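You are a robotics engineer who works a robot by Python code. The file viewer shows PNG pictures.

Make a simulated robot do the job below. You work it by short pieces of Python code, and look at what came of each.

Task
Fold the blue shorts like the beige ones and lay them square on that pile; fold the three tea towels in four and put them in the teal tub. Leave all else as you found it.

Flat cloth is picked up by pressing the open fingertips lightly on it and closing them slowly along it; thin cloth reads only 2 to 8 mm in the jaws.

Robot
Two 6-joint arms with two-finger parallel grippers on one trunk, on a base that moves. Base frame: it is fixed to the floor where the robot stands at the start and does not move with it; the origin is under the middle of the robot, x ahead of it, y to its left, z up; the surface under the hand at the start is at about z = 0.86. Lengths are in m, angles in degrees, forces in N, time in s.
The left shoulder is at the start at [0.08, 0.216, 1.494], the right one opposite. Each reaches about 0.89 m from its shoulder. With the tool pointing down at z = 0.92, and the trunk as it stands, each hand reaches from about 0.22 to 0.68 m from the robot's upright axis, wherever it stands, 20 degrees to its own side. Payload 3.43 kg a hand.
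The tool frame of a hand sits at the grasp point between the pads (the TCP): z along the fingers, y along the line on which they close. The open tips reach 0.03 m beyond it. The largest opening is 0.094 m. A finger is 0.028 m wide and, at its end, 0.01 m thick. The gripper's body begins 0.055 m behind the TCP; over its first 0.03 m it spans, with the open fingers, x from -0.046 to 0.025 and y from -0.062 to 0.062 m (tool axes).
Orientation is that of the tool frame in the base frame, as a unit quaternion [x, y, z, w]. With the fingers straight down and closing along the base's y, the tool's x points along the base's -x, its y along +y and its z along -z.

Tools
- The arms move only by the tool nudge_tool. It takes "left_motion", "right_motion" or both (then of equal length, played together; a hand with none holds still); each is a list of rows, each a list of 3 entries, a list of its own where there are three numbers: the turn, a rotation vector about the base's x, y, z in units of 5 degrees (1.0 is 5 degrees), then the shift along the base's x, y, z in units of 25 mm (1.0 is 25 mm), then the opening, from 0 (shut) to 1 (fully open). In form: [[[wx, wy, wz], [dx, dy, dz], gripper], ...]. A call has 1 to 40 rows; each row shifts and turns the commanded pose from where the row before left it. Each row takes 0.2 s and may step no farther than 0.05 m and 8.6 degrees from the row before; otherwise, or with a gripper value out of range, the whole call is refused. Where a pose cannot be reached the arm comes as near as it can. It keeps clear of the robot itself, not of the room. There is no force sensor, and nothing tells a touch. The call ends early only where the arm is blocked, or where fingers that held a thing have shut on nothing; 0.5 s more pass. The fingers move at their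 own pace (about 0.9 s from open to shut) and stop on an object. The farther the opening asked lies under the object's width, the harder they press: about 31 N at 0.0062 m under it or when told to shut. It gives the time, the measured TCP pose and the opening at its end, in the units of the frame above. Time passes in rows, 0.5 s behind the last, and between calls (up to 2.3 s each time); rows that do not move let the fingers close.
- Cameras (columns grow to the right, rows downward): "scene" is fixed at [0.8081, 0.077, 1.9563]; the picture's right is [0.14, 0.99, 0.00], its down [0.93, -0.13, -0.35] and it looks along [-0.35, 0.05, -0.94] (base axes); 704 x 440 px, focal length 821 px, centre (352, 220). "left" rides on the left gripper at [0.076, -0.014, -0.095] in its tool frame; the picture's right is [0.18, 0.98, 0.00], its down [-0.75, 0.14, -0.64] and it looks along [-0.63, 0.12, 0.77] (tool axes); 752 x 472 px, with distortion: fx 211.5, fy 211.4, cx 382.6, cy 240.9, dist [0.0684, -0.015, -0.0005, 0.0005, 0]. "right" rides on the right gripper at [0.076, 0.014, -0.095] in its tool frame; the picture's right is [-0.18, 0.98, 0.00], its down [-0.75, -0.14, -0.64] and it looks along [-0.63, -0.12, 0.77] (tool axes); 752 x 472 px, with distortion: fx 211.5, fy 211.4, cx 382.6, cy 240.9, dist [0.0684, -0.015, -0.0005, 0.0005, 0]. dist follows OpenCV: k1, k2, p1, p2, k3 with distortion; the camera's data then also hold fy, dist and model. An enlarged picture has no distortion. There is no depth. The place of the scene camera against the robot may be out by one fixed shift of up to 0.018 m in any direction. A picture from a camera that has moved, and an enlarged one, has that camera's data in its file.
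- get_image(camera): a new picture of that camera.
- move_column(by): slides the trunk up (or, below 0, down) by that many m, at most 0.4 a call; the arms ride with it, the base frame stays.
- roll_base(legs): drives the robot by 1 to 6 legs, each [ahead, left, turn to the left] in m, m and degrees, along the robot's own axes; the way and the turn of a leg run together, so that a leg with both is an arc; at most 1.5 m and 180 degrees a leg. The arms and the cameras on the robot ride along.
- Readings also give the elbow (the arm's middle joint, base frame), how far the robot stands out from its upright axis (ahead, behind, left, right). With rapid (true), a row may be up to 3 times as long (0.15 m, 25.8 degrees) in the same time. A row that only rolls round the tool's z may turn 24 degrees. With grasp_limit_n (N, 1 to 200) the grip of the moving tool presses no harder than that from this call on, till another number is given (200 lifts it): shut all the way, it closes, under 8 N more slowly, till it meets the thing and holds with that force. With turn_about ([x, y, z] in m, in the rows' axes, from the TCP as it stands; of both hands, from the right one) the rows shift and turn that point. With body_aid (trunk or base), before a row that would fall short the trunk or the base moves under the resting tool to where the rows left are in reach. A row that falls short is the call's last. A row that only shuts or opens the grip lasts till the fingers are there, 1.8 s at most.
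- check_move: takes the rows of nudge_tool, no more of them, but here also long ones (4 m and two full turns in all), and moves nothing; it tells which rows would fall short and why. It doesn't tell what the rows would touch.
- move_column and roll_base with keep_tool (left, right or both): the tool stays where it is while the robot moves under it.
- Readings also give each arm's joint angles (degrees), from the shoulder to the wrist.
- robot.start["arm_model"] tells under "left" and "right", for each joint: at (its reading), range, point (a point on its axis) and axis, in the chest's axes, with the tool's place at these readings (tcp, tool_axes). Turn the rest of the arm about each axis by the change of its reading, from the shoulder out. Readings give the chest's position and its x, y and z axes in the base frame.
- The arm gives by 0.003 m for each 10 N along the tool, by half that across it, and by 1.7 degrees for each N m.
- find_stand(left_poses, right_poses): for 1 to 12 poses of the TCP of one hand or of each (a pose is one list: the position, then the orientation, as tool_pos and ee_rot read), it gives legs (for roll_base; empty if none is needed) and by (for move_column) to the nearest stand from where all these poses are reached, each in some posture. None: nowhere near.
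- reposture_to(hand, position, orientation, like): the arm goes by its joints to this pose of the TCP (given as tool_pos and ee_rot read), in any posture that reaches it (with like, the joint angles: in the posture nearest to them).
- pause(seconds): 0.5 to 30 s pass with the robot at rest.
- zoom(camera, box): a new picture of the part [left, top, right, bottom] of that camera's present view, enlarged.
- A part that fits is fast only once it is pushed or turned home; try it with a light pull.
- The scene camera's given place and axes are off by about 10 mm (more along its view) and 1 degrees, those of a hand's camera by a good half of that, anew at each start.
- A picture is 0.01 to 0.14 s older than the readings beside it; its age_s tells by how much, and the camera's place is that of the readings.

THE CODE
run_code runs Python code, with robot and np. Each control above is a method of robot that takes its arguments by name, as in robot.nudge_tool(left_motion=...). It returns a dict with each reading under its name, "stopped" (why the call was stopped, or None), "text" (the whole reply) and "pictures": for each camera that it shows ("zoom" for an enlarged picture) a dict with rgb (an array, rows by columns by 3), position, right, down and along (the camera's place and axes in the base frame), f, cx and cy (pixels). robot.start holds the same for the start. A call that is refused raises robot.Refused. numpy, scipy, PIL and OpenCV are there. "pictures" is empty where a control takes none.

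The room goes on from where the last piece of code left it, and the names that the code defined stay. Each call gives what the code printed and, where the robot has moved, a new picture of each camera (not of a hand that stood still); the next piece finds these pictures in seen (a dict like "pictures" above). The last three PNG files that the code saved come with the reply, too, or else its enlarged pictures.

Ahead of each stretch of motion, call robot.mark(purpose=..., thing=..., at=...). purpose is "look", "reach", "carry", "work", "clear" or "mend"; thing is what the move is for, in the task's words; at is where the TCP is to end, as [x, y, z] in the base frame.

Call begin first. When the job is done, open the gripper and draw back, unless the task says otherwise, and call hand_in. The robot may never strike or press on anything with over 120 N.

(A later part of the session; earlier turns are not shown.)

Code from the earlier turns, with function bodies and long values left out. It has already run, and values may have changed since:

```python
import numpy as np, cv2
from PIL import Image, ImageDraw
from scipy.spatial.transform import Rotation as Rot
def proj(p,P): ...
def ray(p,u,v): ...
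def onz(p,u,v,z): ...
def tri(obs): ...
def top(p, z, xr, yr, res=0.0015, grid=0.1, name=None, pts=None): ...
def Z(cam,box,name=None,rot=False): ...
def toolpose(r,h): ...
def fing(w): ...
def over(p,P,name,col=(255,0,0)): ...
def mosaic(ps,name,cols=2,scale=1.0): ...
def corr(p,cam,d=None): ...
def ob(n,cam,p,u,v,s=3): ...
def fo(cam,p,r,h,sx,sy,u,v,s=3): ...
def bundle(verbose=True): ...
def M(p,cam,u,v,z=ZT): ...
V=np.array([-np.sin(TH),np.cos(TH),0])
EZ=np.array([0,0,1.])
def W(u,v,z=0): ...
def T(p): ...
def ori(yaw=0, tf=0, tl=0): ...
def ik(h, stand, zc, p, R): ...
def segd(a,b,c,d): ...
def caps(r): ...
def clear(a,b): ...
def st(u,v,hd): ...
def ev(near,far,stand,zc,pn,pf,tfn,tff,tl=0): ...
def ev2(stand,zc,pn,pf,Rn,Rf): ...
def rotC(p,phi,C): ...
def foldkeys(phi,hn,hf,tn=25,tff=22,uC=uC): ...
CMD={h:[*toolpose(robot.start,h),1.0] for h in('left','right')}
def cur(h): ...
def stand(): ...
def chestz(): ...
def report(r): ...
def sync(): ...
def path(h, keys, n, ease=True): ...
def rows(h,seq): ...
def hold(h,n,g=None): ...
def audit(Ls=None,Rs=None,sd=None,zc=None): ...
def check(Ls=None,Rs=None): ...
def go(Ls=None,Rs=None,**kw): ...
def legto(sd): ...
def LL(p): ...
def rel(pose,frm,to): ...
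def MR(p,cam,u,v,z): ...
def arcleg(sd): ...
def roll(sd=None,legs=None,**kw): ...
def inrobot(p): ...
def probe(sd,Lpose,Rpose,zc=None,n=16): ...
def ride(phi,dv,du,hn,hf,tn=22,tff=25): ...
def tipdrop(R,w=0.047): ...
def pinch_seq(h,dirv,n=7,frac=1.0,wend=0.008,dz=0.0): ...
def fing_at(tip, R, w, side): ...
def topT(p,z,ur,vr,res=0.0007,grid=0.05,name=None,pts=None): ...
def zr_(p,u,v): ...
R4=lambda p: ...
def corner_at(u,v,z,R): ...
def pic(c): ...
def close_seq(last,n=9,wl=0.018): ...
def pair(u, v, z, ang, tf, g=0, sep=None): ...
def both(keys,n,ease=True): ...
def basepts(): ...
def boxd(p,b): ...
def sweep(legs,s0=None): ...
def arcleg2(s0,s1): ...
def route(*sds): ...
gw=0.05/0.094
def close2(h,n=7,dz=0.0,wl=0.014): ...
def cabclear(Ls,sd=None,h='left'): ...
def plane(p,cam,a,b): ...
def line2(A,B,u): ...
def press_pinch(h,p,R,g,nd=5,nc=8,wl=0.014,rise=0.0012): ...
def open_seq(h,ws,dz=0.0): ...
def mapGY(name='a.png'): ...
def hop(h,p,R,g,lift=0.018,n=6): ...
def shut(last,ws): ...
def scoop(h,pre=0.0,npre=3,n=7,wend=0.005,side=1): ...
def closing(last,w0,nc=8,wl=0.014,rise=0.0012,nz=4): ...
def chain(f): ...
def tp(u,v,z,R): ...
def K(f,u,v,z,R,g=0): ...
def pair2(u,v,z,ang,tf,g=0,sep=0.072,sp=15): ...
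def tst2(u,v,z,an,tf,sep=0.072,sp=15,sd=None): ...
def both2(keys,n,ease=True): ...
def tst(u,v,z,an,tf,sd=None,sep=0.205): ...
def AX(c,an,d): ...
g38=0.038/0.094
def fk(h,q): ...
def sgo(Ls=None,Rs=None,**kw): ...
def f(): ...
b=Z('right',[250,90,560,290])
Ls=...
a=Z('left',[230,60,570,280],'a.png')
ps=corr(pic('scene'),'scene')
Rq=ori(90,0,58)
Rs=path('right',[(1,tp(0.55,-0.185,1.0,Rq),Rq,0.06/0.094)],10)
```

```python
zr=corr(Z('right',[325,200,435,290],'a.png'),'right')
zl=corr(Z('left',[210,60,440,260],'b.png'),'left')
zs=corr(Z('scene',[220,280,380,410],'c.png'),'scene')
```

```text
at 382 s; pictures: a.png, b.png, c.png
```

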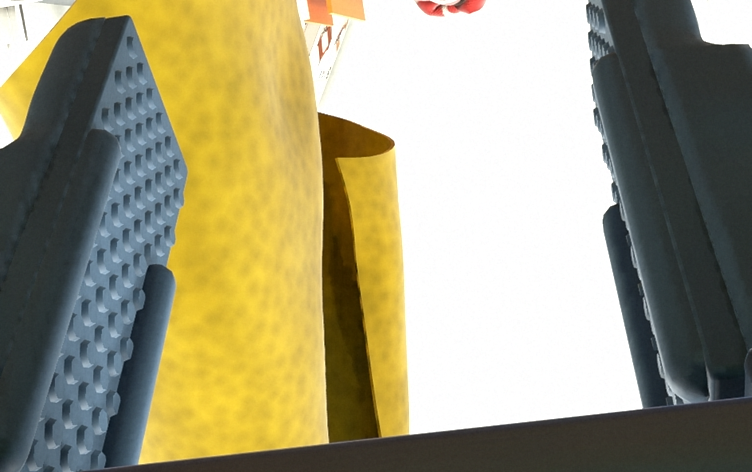

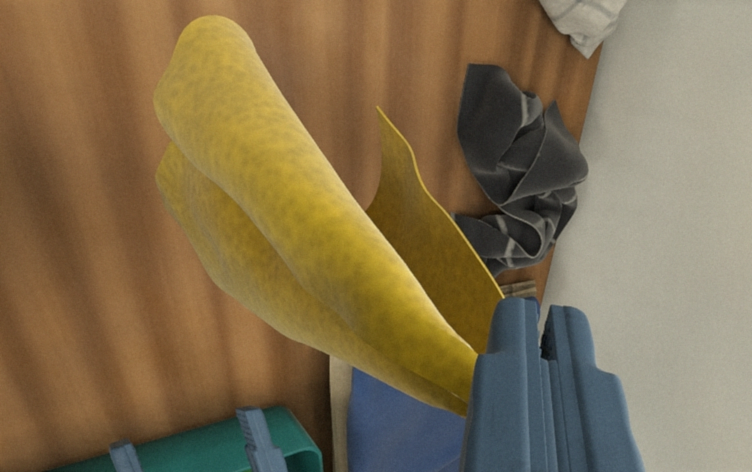

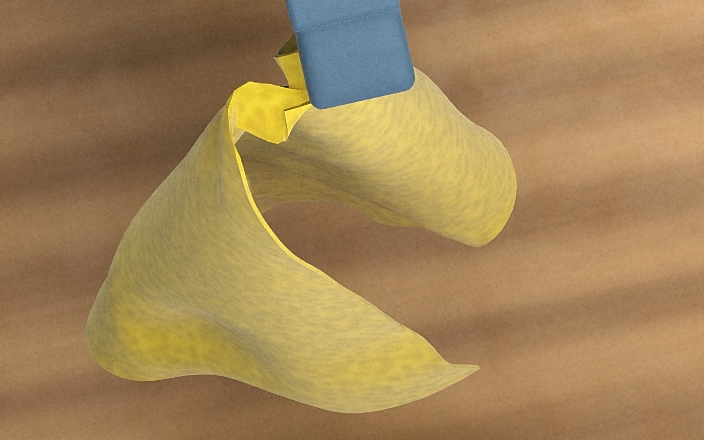

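```python
p0,R0,_=CMD['left']; n=18
s=np.arange(1,n+1)/n; s=0.5*s+0.5*(3*s**2-2*s**3)
Ls=[(p0+W(0,0.02,0.012)*x,ori(-90+165*x,40,0),0) for x in s]
audit(Ls,None)
n=24; s=np.arange(1,n+1)/n; s=0.6*s+0.4*(3*s**2-2*s**3)
Ls=[(p0+W(0,0.02,0.012)*x,ori(-90+165*x,40,0),0) for x in s]
audit(Ls,None)
robot.mark(purpose='mend',thing='yellow tea towel',at=LL(Ls[-1][0]))
r=sgo(Ls,None)
zr=corr(Z('right',[270,120,500,300],'a.png',rot=True),'right')
zs=corr(Z('scene',[220,260,420,420],'c.png',rot=True),'scene')
```

```text
margin L,R [ 6.6 29.6] at [17  0] clear 0.226 at 0 elbow z 1.143
   left max step 1.6 mm 11.4 deg
margin L,R [ 6.6 29.6] at [23  0] clear 0.226 at 0 elbow z 1.143
   left max step 1.2 mm 8.2 deg
t 386.7 stopped: None | stand [ 0.0565 -0.2233] -0.3 zc 1.493
   left [ 5.9100e-01 -2.0000e-04  1.2446e+00] w 0.0021 err mm [ 0.3 -0.1 -0.4] 0.2 q [1.7, 14.2, 0.0, 134.1, 1.1, -108.2, 74.2]
   right [ 0.5495 -0.2108  1.0157] w 0.0601 err mm [-0.4 -0.4 -0.2] 0.3 q [-7.8, 10.1, 0.0, 83.5, 57.3, -85.5, -82.8]
at 388 s; pictures: scene, left, a.png, c.png
```

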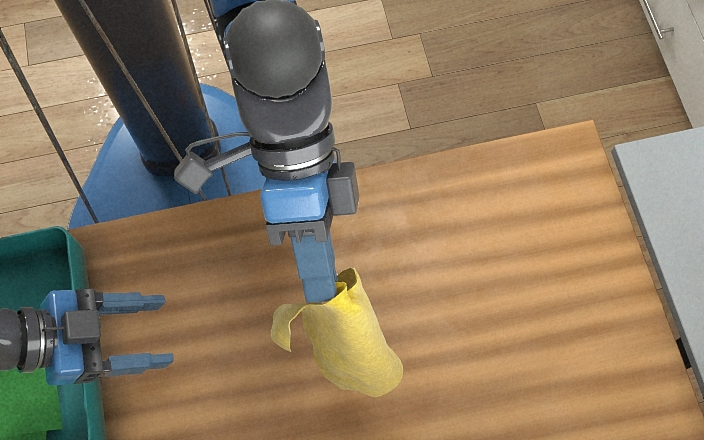

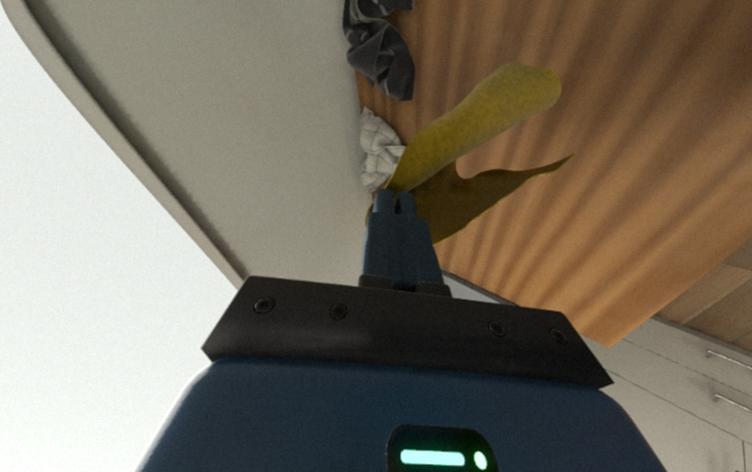

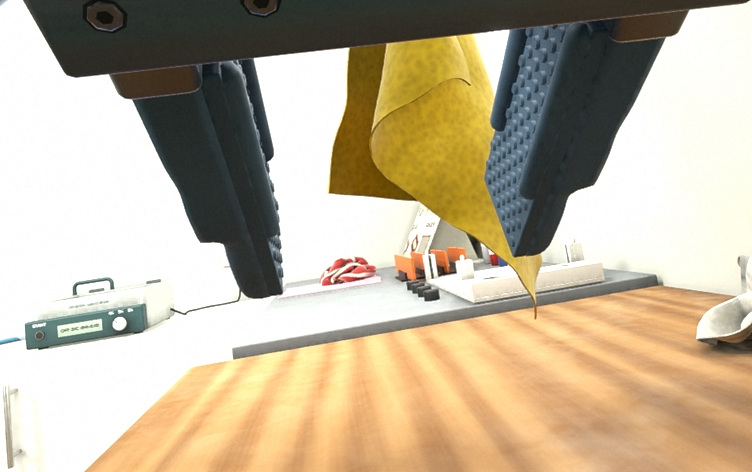

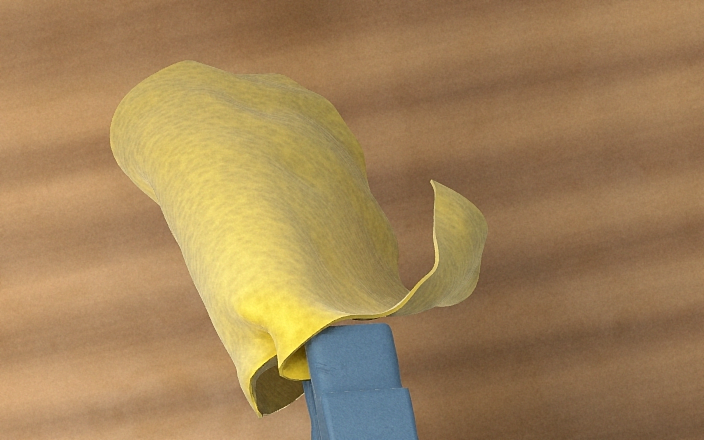

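```python
zr=corr(Z('right',[270,120,500,300],'a.png'),'right')
zl=corr(Z('left',[380,50,620,260],'b.png'),'left')
pl=corr(pic('left'),'left')
X,e=tri([(zr,751-330,471-193),(pl,573,155)]); print('Kf',T(X),np.round(e,4))
X,e=tri([(zr,751-470,471-83),(zs,703-432,439-180)]); print('Kn',T(X),np.round(e,4))
```

```text
Kf [0.5367 0.0183 1.0253] [0.0016 0.0016]
Kn [ 0.6234 -0.0441  1.0703] [0.0013 0.0013]
at 389 s; pictures: a.png, b.png
```

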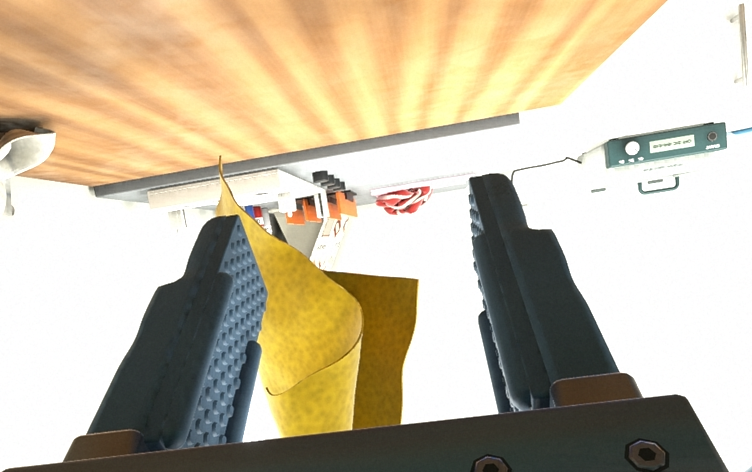

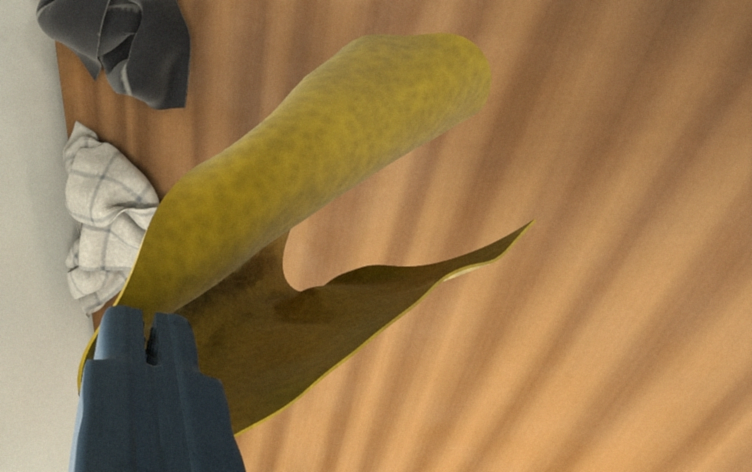

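```python
def curve3(p1,c1,p2,c2,n=7):
    c1=np.array(c1,float); c2=np.array(c2,float)
    f=lambda c,m:np.stack([np.interp(np.linspace(0,len(c)-1,m),np.arange(len(c)),c[:,k]) for k in(0,1)],1)
    out=[]
    for a in f(c1,n):
        best=min(((tri([(p1,*a),(p2,*b_)])) for b_ in f(c2,80)),key=lambda t:t[1][0]); out.append((T(best[0]),round(best[1][0],4)))
    return out
for o in curve3(zr,[(418,278),(415,325),(404,365),(402,420)],zl,[(534,222),(495,260),(445,280),(330,370),(235,435)]): print('side',o)
for o in curve3(zr,[(418,278),(370,276),(327,271)],zl,[(534,222),(490,245),(425,265),(360,266),(305,290),(283,260)],5): print('bottom',o)
for o in curve3(zr,[(360,310),(362,325),(345,355)],zl,[(480,45),(490,85),(470,112),(440,130)],3): print('lobe',o)
print(T(zl['position']),T(zr['position']))
```

```text
side (array([0.5401, 0.0138, 1.0248]), 0.0001)
side (array([0.5433, 0.018 , 1.0398]), 0.0)
side (array([0.5464, 0.0208, 1.0552]), 0.0001)
side (array([0.5519, 0.0212, 1.0679]), 0.0)
side (array([0.5574, 0.0215, 1.0807]), 0.0)
side (array([0.561 , 0.0224, 1.0993]), 0.0003)
side (array([0.5642, 0.0227, 1.1181]), 0.0001)
bottom (array([0.5403, 0.0137, 1.0248]), 0.0001)
bottom (array([0.5558, 0.0279, 1.0228]), 0.0002)
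bottom (array([0.5728, 0.039 , 1.0205]), 0.0)
bottom (array([0.5882, 0.0453, 1.017 ]), 0.0002)
bottom (array([0.6036, 0.0499, 1.0133]), 0.0002)
lobe (array([ 0.5725, -0.0392,  1.034 ]), 0.0001)
lobe (array([ 0.5729, -0.0366,  1.0427]), 0.0)
lobe (array([ 0.5793, -0.0548,  1.0542]), 0.0025)
[ 0.53   -0.0758  1.3155] [ 0.5314 -0.3411  1.0009]
at 389 s; pictures: none, as the robot has not moved
```

```python
Rg=Rot.from_euler('z',38,degrees=True)*ori(0,66,0); zt=Rg.apply([0,0,1]); tipg=W(0.5655,0.033,1.040)
g5=0.052/0.094
Rs=path('right',[(0.62,tipg-zt*0.105,Rg,g5),(1,tipg-zt*0.03,Rg,g5)],16)
audit(None,Rs)
robot.mark(purpose='mend',thing='yellow tea towel',at=LL(Rs[-1][0]))
r=sgo(None,Rs)
zr=corr(Z('right',[270,120,500,300],'a.png',rot=True),'right')
zl=corr(Z('left',[440,70,700,270],'b.png'),'left')
```

```text
margin L,R [ 6.6 35. ] at [0 0] clear 0.033 at 11 elbow z 1.129
   right max step 26.3 mm 7.5 deg
t 392.8 stopped: None | stand [ 0.0565 -0.2233] -0.3 zc 1.493
   left [5.9050e-01 2.0000e-04 1.2448e+00] w 0.0021 err mm [-0.2  0.2 -0.2] 0.3 q [1.7, 14.2, 0.0, 134.2, 1.1, -108.3, 74.1]
   right [0.5436 0.016  1.0517] w 0.051 err mm [-0.3 -0.1 -0.5] 0.1 q [-52.6, 11.7, 0.0, 83.2, -25.3, -32.2, 27.8]
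at 393 s; pictures: scene, right, a.png, b.png
```

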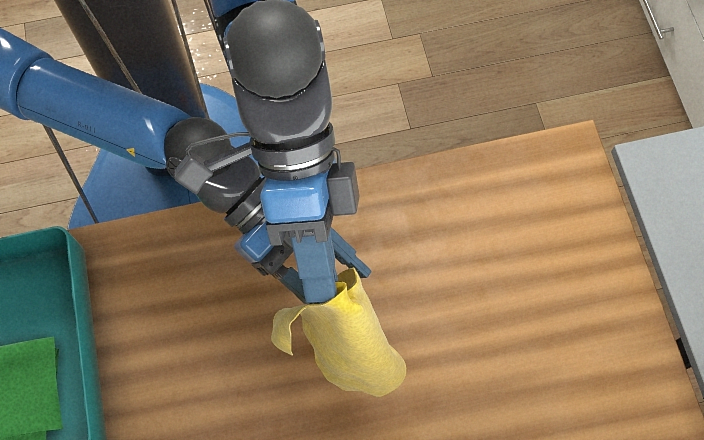

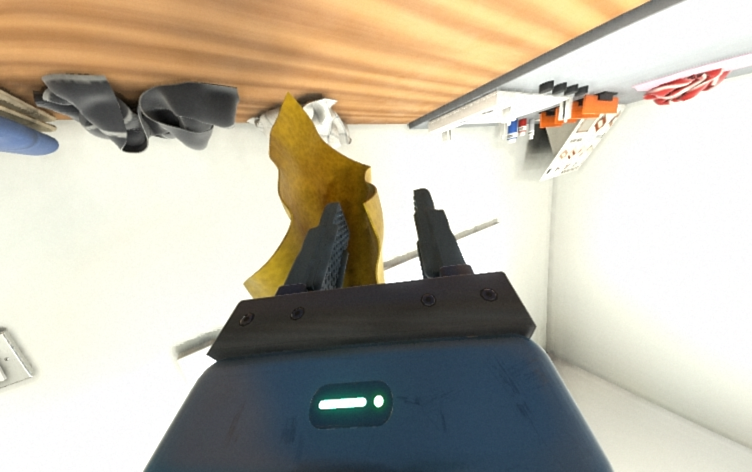

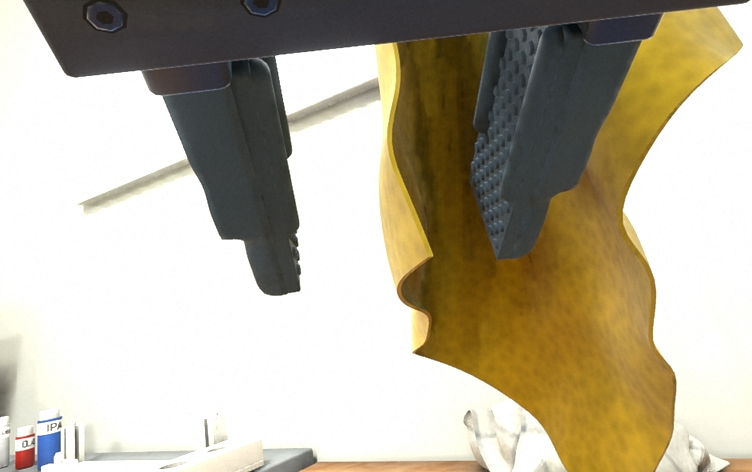

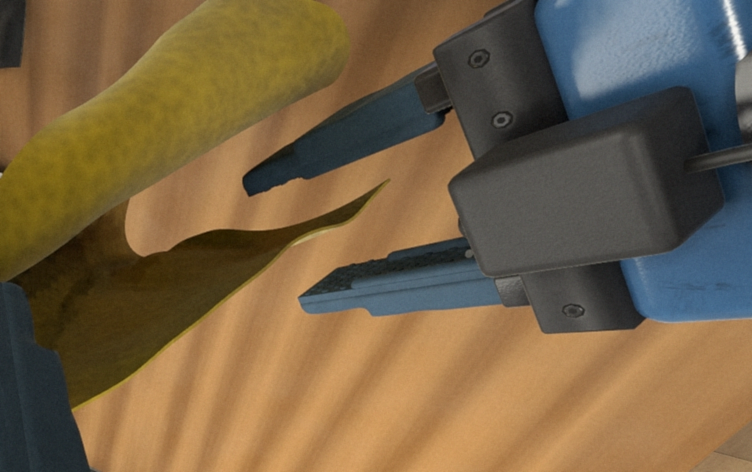

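```python
robot.mark(purpose='mend',thing='yellow tea towel',at=LL(CMD['right'][0]))
r=sgo(None,shut(CMD['right'],[0]))
RZ=lambda a:Rot.from_euler('z',a,degrees=True)
(plf,Rlf,_),(prf,Rrf,_)=pair(0.61,0.03,1.13,25,30,0,0.19)
Ls=path('left',[K(0.55,0.595,0.085,1.19,RZ(12)*ori(-25,36,0)),(1,plf,Rlf,0)],26)
Rs=path('right',[K(0.5,0.605,-0.04,1.06,RZ(30)*ori(35,52,0)),(1,prf,Rrf,0)],26)
audit(Ls,Rs); check(Ls,Rs)
print(np.round([np.linalg.norm(a[0]+a[1].apply([0,0,0.03])-b_[0]-b_[1].apply([0,0,0.03])) for a,b_ in zip(Ls,Rs)],3))
```

```text
t 393.9 stopped: None | stand [ 0.0565 -0.2233] -0.3 zc 1.493
   left [5.9060e-01 3.0000e-04 1.2447e+00] w 0.0021 err mm [-0.1  0.3 -0.3] 0.1 q [1.7, 14.2, 0.0, 134.2, 1.1, -108.3, 74.1]
   right [0.544  0.0162 1.0523] w 0.006 err mm [0.1 0.1 0.1] 0.3 q [-52.6, 11.7, 0.0, 83.2, -25.1, -32.3, 27.6]
margin L,R [ 5.9 25.3] at [ 3 25] clear 0.052 at 0 elbow z 1.138
   left max step 7.3 mm 7.4 deg
   right max step 8.3 mm 4.9 deg
every row is in reach
[0.188 0.186 0.184 0.182 0.181 0.179 0.179 0.179 0.179 0.179 0.18  0.18
 0.18  0.18  0.179 0.177 0.177 0.176 0.176 0.176 0.178 0.18  0.182 0.185
 0.187 0.19 ]
at 395 s; pictures: scene, right
```

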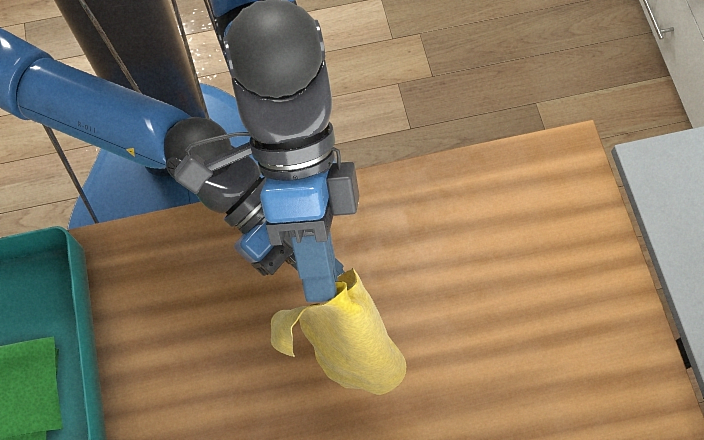

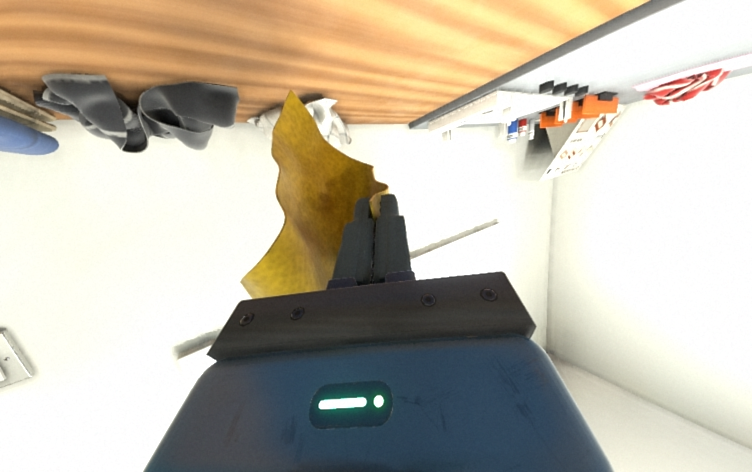

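```python
robot.mark(purpose='mend',thing='yellow tea towel',at=LL(Ls[-1][0]))
r=sgo(Ls,Rs)
zs=corr(Z('scene',[170,240,470,440],'c.png',rot=True),'scene')
a=Z('left',[260,70,540,260]); b=Z('right',[260,70,540,260]); mosaic([a,b],'a.png')
```

```text
t 401.2 stopped: None | stand [ 0.0565 -0.2233] -0.3 zc 1.493
   left [0.556  0.1094 1.1555] w 0.0021 err mm [-0.2 -0.4 -0.5] 0.1 q [13.0, 7.2, 0.0, 127.1, -6.2, -104.6, -81.0]
   right [ 0.6369 -0.0621  1.1557] w 0.0057 err mm [ 0.3  0.3 -0.3] 0.4 q [-39.2, 33.8, 0.0, 85.1, -6.6, -89.6, -77.6]
at 403 s; pictures: scene, right, left, c.png, a.png
```

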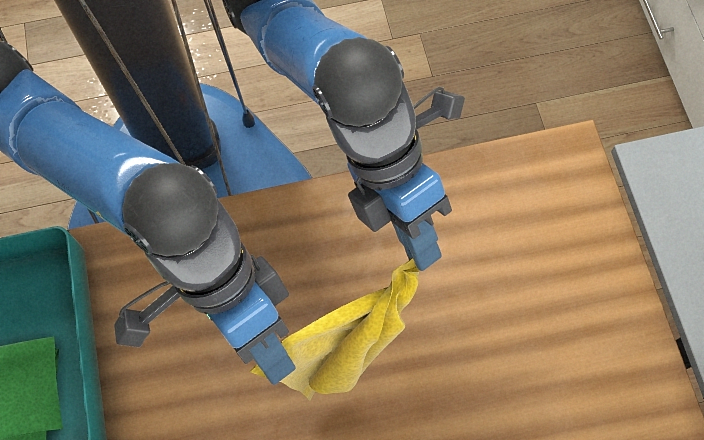

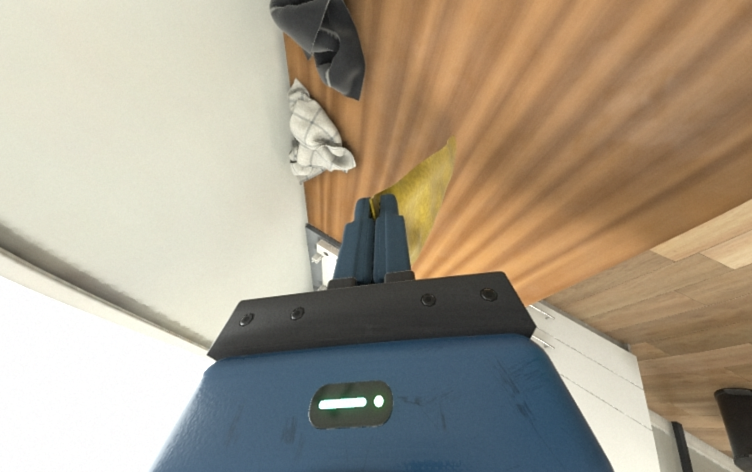

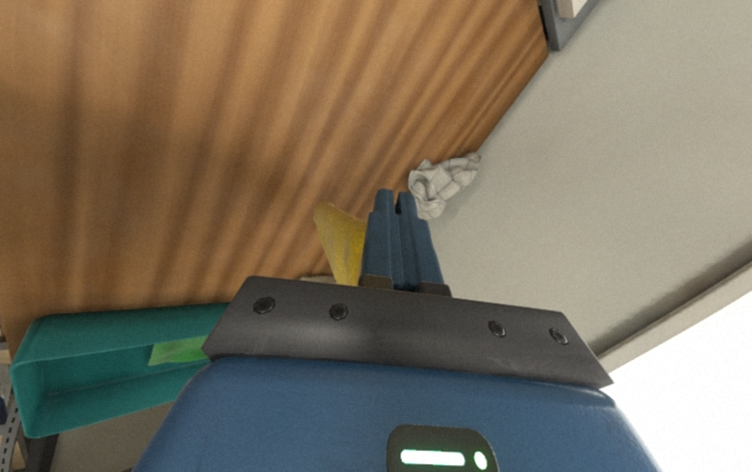

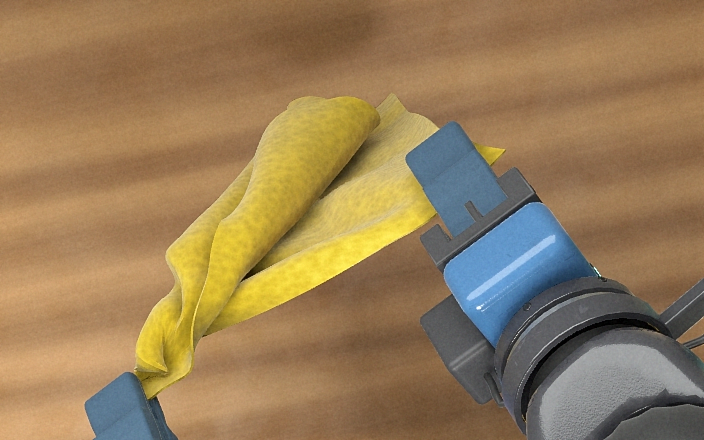

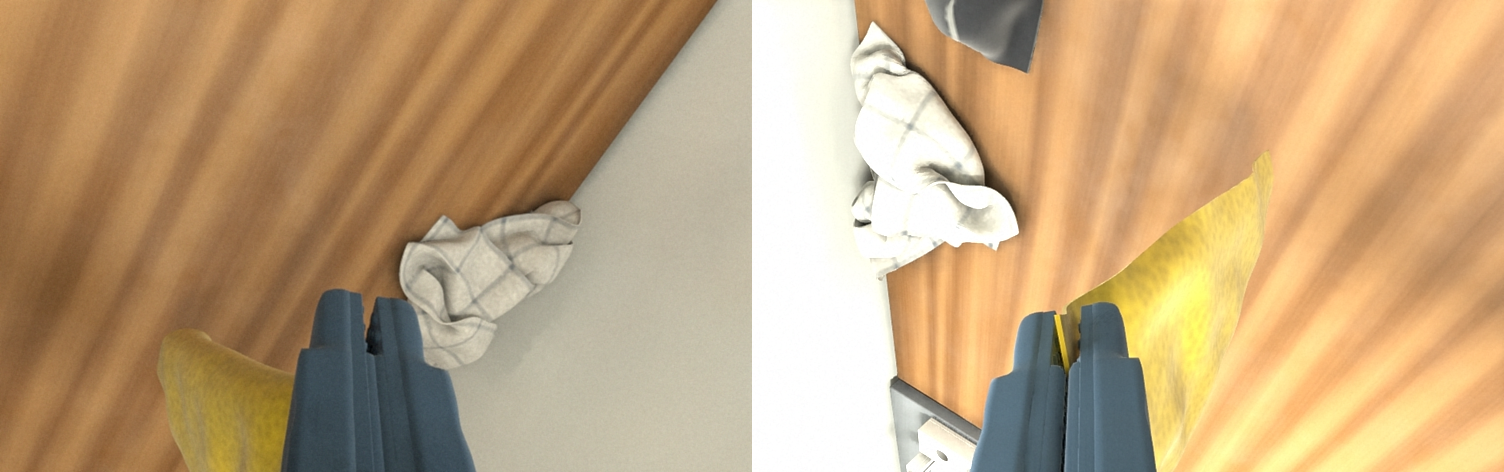

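```python
sd=stand(); zc=chestz()
tl_=plf+Rlf.apply([0,0,0.03]); print(T(tl_))
for a,tf,tl in((25,30,-20),(25,30,-35),(25,35,-45),(40,35,-40),(40,30,-30),(45,40,-30)):
    R=RZ(a)*ori(90,tf,tl); k=ik('left',sd,zc,tl_-R.apply([0,0,0.03]),R); print(a,tf,tl,k['q'].round(0),round(k['m'],1),round(clear(k,ik('right',sd,zc,prf,Rrf)),3))
```

```text
[0.5699 0.1161 1.13  ]
25 30 -20 [  25.    5.    0.  127.   17. -100.  104.] 14.9 0.074
25 30 -35 [ 33.   3.   0. 124.  34. -95. 105.] 19.7 0.11
25 35 -45 [ 37.  -2.   0. 123.  43. -86. 104.] 23.6 0.129
40 35 -40 [ 28.  -6.   0. 130.  24. -78. 120.] 16.8 0.098
40 30 -30 [ 25.   0.   0. 130.  17. -91. 120.] 17.1 0.082
45 40 -30 [ 17.  -7.   0. 133.   2. -78. 129.] 14.5 0.063
at 403 s; pictures: none, as the robot has not moved
```

```python
n=24; s=np.arange(1,n+1)/n; s=0.75*s+0.25*(3*s**2-2*s**3)
tl2=tl_-RZ(25).apply(V)*0.004+EZ*0.004
Ls=[]
for x in s:
    R=RZ(25)*ori(-90+180*x,30+2*x,-45*x); Ls.append((tl_+(tl2-tl_)*x-R.apply([0,0,0.03]),R,0))
audit(Ls,None)
n=28; s=np.arange(1,n+1)/n; s=0.8*s+0.2*(3*s**2-2*s**3); Ls=[]
for x in s:
    R=RZ(25)*ori(-90+180*x,30+2*x,-45*x); Ls.append((tl_+(tl2-tl_)*x-R.apply([0,0,0.03]),R,0))
audit(Ls,None)
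robot.mark(purpose='mend',thing='yellow tea towel',at=LL(Ls[-1][0]))
r=sgo(Ls,None)
zs=corr(Z('scene',[170,240,470,440],'c.png',rot=True),'scene')
```

```text
margin L,R [10.5 25.3] at [0 0] clear 0.088 at 7 elbow z 1.131
   left max step 0.7 mm 9.7 deg
margin L,R [10.5 25.3] at [0 0] clear 0.088 at 8 elbow z 1.131
   left max step 0.6 mm 8.1 deg
t 410.1 stopped: None | stand [ 0.0565 -0.2233] -0.3 zc 1.493
   left [0.5497 0.1229 1.152 ] w 0.0021 err mm [0.1 0.9 0. ] 0.1 q [36.9, 1.0, 0.0, 122.4, 44.0, -89.9, 105.8]
   right [ 0.6363 -0.063   1.1562] w 0.0052 err mm [-0.2 -0.6  0.2] 0.3 q [-39.3, 33.6, 0.0, 85.5, -7.0, -89.6, -77.7]
at 411 s; pictures: scene, left, c.png
```

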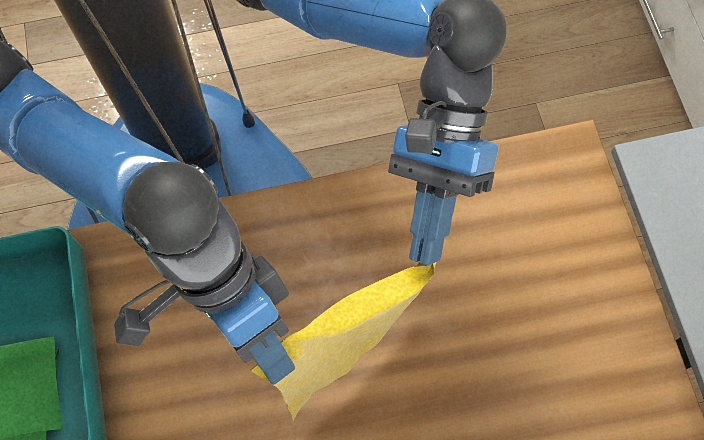

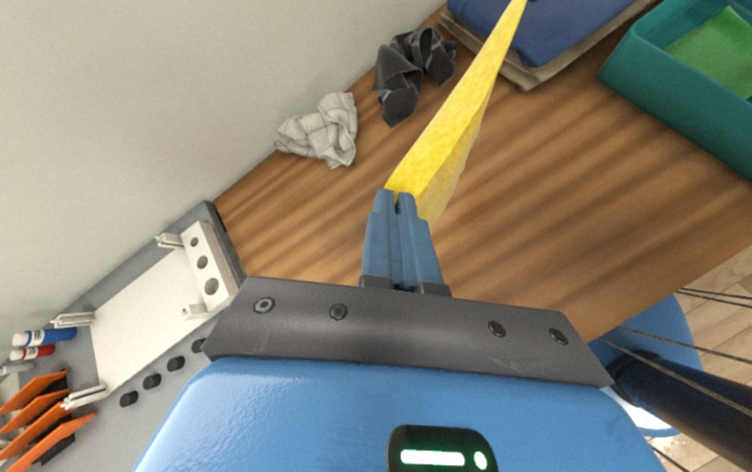

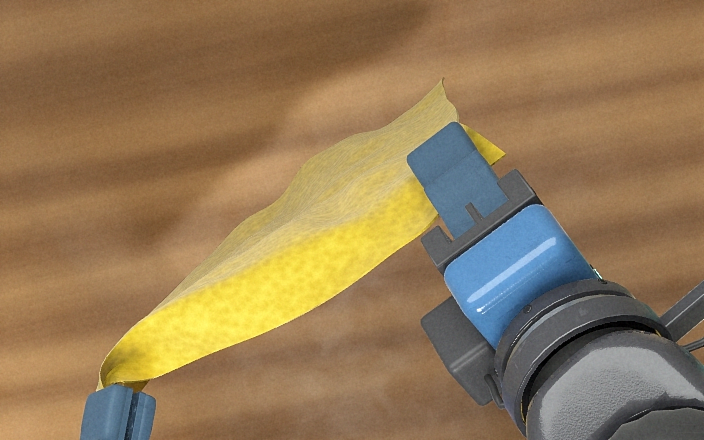

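```python
def camclear(p,R,h):
    c_=T(p+R.apply([0.085,0.014 if h=='right' else -0.014,-0.105]))
    du=max(0.355-c_[0],0,c_[0]-0.66); dv=max(-0.522-c_[1],0,c_[1]+0.302); dz=max(c_[2]-0.936,0)
    return round(float(np.sqrt(du*du+dv*dv+dz*dz)-0.03),3)
sd=stand()
for c,an in(((0.50,-0.045),38),((0.505,-0.04),35),((0.49,-0.05),42),((0.50,-0.06),40)):
    e=AX(c,an,-0.085); s2=AX(c,an,-0.005)
    print(c,an,'ridge',tst(*c,0.859,an,0,sd,0.198),'top',tst(*AX(c,an,0.075),0.985,an,8,sd,0.198),'rel',tst(*e,0.88,an,37,sd,0.198),camclear(*pair(*e,0.88,an,37,0,0.198)[1][:2],'right'),'fold2',tst2(*s2,0.862,an-90,0,0.078,12,sd),tst2(*s2,0.97,an-84,5,0.078,12,sd))
    print('    flat lay',camclear(*pair(*AX(c,an,-0.125),0.885,an,33,0,0.186)[1][:2],'right'))
```

```text
(0.5, -0.045) 38 ridge (24.7, 15.4, 0.098) top (9.7, 28.8, 0.098) rel (36.1, 54.1, 0.098) 0.013 fold2 (18.6, 41.3, 0.008) (2.2, 21.5, 0.01)
    flat lay 0.025
(0.505, -0.04) 35 ridge (24.6, 14.3, 0.098) top (10.2, 29.2, 0.098) rel (34.8, 54.4, 0.098) 0.014 fold2 (18.7, 41.8, 0.0) (2.0, 21.7, 0.003)
    flat lay 0.025
(0.49, -0.05) 42 ridge (24.9, 17.6, 0.098) top (9.2, 28.0, 0.098) rel (34.1, 53.7, 0.096) 0.013 fold2 (18.3, 40.6, 0.016) (2.4, 21.2, 0.018)
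    flat lay 0.025
(0.5, -0.06) 40 ridge (24.7, 18.2, 0.098) top (9.3, 27.8, 0.098) rel (35.8, 53.5, 0.096) 0.013 fold2 (18.9, 40.6, 0.016) (2.8, 21.1, 0.018)
    flat lay 0.025
at 411 s; pictures: none, as the robot has not moved
```

```python
c=(0.51,-0.055); an=40; SEP=0.186
def tips(d,z,a):
    m=W(*AX(c,an,d),z); o=RZ(a).apply(V)*SEP/2; return m+o,m-o
kl=[];kr=[]
for f_,d,z,a,ol,tr in((0.22,0.128,1.095,38,(88,30,-42),30),(0.34,0.115,1.06,40,(85,28,-38),30),(0.68,0.01,0.965,40,(68,18,-26),33),(1,-0.098,0.875,40,(48,8,-12),38)):
    a_,b_=tips(d,z,a); Rl=RZ(a)*ori(*ol); Rr=RZ(a)*ori(90,tr,0)
    kl.append((f_,a_-Rl.apply([0,0,0.03]),Rl,0)); kr.append((f_,b_-Rr.apply([0,0,0.03]),Rr,0))
Ls=path('left',kl,28); Rs=path('right',kr,28)
audit(Ls,Rs); print(camclear(*Rs[-1][:2],'right'))
robot.mark(purpose='mend',thing='yellow tea towel',at=LL(Ls[-1][0]))
r=sgo(Ls,Rs)
ps=corr(pic('scene'),'scene')
topT(ps,0.863,(0.32,0.72),(-0.28,0.17),0.0005,0.05,'a.png')
a=Z('left',[300,100,540,250]); b=Z('right',[250,110,490,260]); mosaic([a,b],'b.png')
```

```text
margin L,R [19.9 26.1] at [6 0] clear 0.075 at 27 elbow z 1.129
   left max step 18.9 mm 3.9 deg
   right max step 20.8 mm 2.0 deg
0.007
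t 418.0 stopped: None | stand [ 0.0565 -0.2233] -0.3 zc 1.493
   left [ 0.3682 -0.0439  0.9036] w 0.0021 err mm [ 0.1  0.8 -0.5] 0.2 q [-6.6, -26.8, 0.0, 114.4, 2.3, -73.5, 95.4]
   right [ 0.48   -0.2018  0.899 ] w 0.0052 err mm [-0.5 -0.7  0.4] 0.1 q [-32.3, -8.7, 0.0, 92.9, 6.8, -46.7, -101.0]
at 420 s; pictures: scene, right, left, a.png, b.png
```

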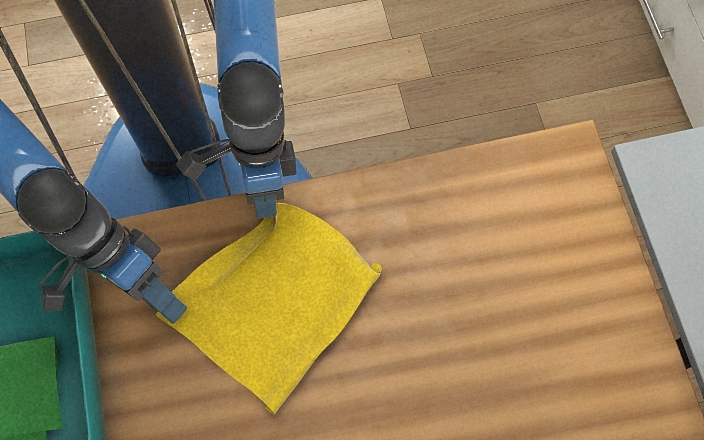

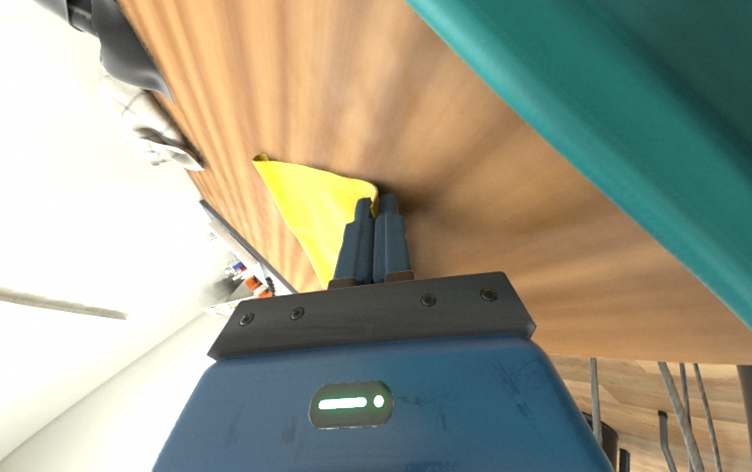

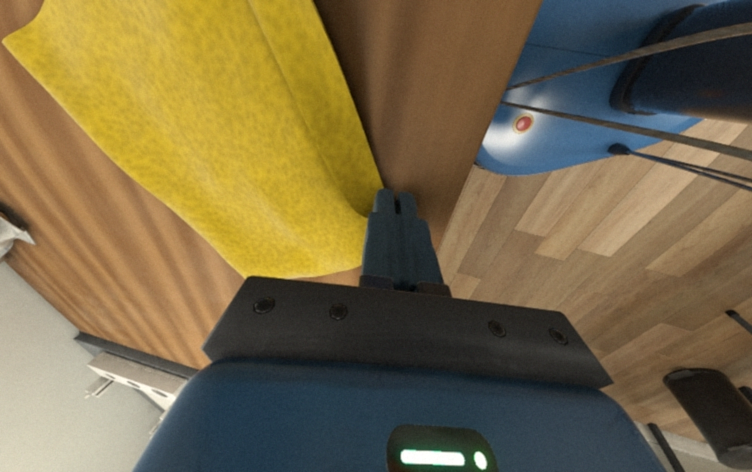

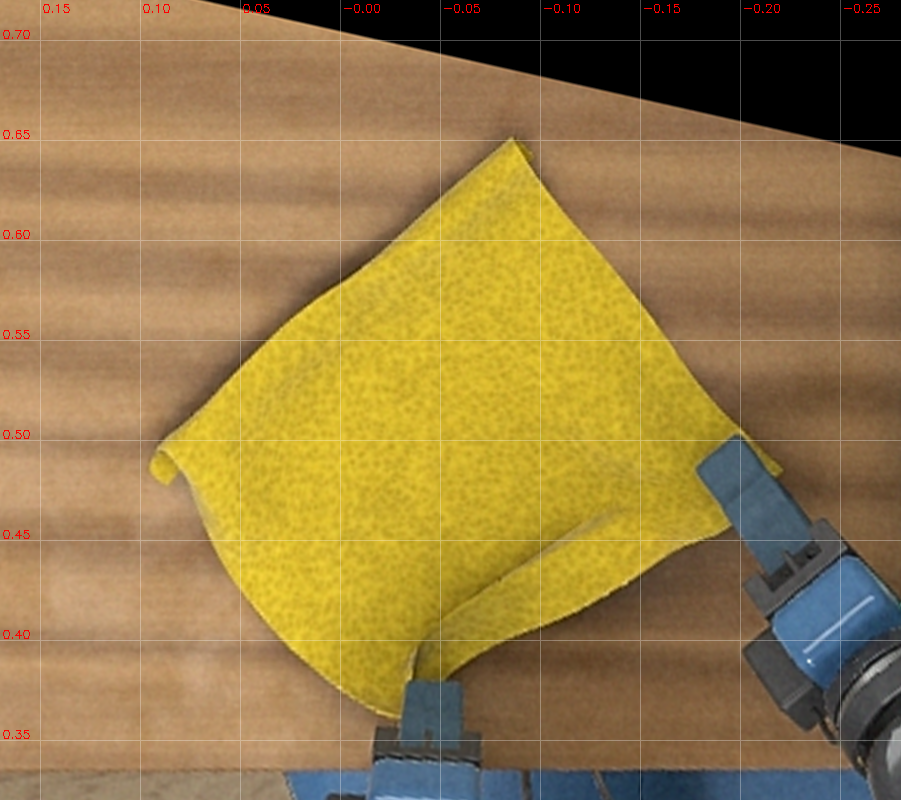

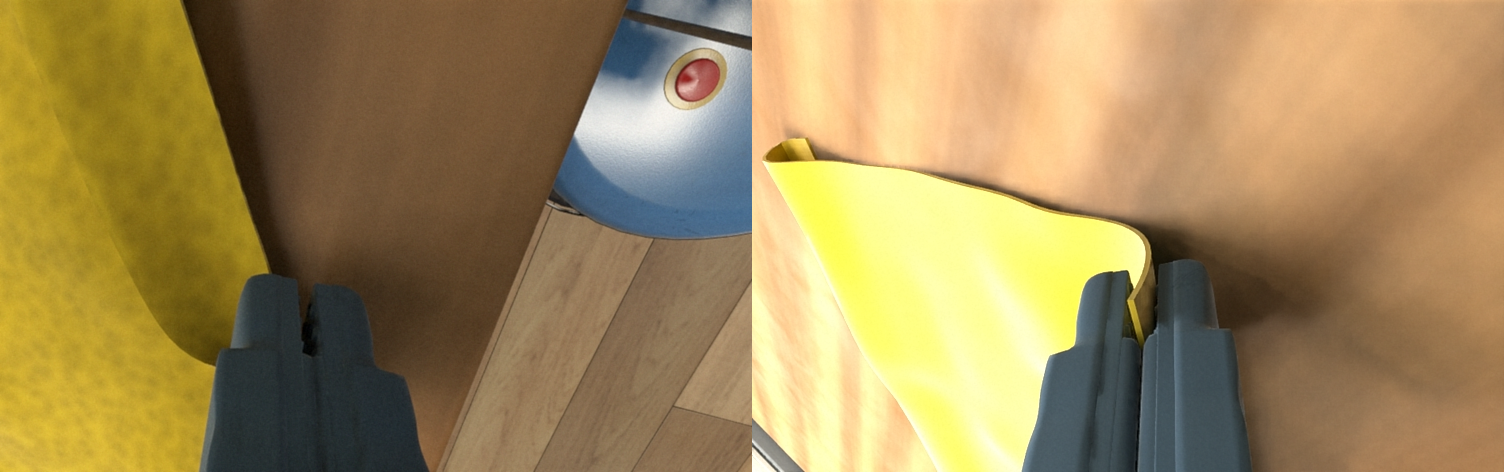

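```python
pl0,Rl0,_=CMD['left']; pr0,Rr0,_=CMD['right']; g3=0.03/0.094
bk=RZ(an).apply(W(-1,0,0))
(plm,Rlm,_),(prm,Rrm,_)=pair(*AX(c,an,-0.02),0.915,an,0,gw,0.2)
Ls=path('left',[(0.14,pl0+bk*0.008+EZ*0.002,Rl0,g3),(0.3,pl0+bk*0.015+EZ*0.035,RZ(an)*ori(40,6,-8),g3),(0.65,(pl0+plm)/2+EZ*0.03,RZ(an)*ori(-25,2,-3),gw),(1,plm,Rlm,gw)],27,False)
Rs=path('right',[(0.14,pr0+bk*0.004+EZ*0.004,Rr0,0.024/0.094),(0.25,pr0+bk*0.022+EZ*0.014,RZ(an)*ori(90,34,0),0.024/0.094),(0.45,pr0+bk*0.015+EZ*0.05,RZ(an)*ori(90,20,0),g3),(1,prm,Rrm,gw)],27,False)
audit(Ls,Rs); print(min(camclear(*x[:2],'right') for x in Rs))
robot.mark(purpose='mend',thing='yellow tea towel',at=LL(Ls[-1][0]))
r=sgo(Ls,Rs)
ps=corr(pic('scene'),'scene')
topT(ps,0.863,(0.32,0.72),(-0.28,0.17),0.0005,0.05,'a.png')
zl=corr(Z('left',[190,70,610,290]),'left'); zr=corr(Z('right',[170,70,590,290]),'right'); mosaic([zl,zr],'b.png')
A=topT(zl,0.863,(0.31,0.68),(-0.25,0.14),0.00055,0.05); B=topT(zr,0.863,(0.31,0.68),(-0.25,0.14),0.00055,0.05)
Image.fromarray(np.hstack([A,B])).save('c.png')
```

```text
margin L,R [14.7 22.4] at [25 22] clear 0.074 at 3 elbow z 1.129
   left max step 10.1 mm 8.3 deg
   right max step 11.9 mm 3.0 deg
0.007
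t 427.1 stopped: None | stand [ 0.0565 -0.2233] -0.3 zc 1.493
   left [0.431  0.0087 0.9445] w 0.0499 err mm [ 0.6 -0.  -0.5] 0.1 q [3.5, -9.5, 0.0, 109.8, 0.0, -100.2, -53.2]
   right [ 0.5589 -0.145   0.9452] w 0.0502 err mm [ 0.  -0.6  0.2] 0.2 q [-35.0, 27.3, 0.0, 62.6, -0.1, -89.8, -95.3]
at 427 s; pictures: scene, right, left, a.png, b.png, c.png
```

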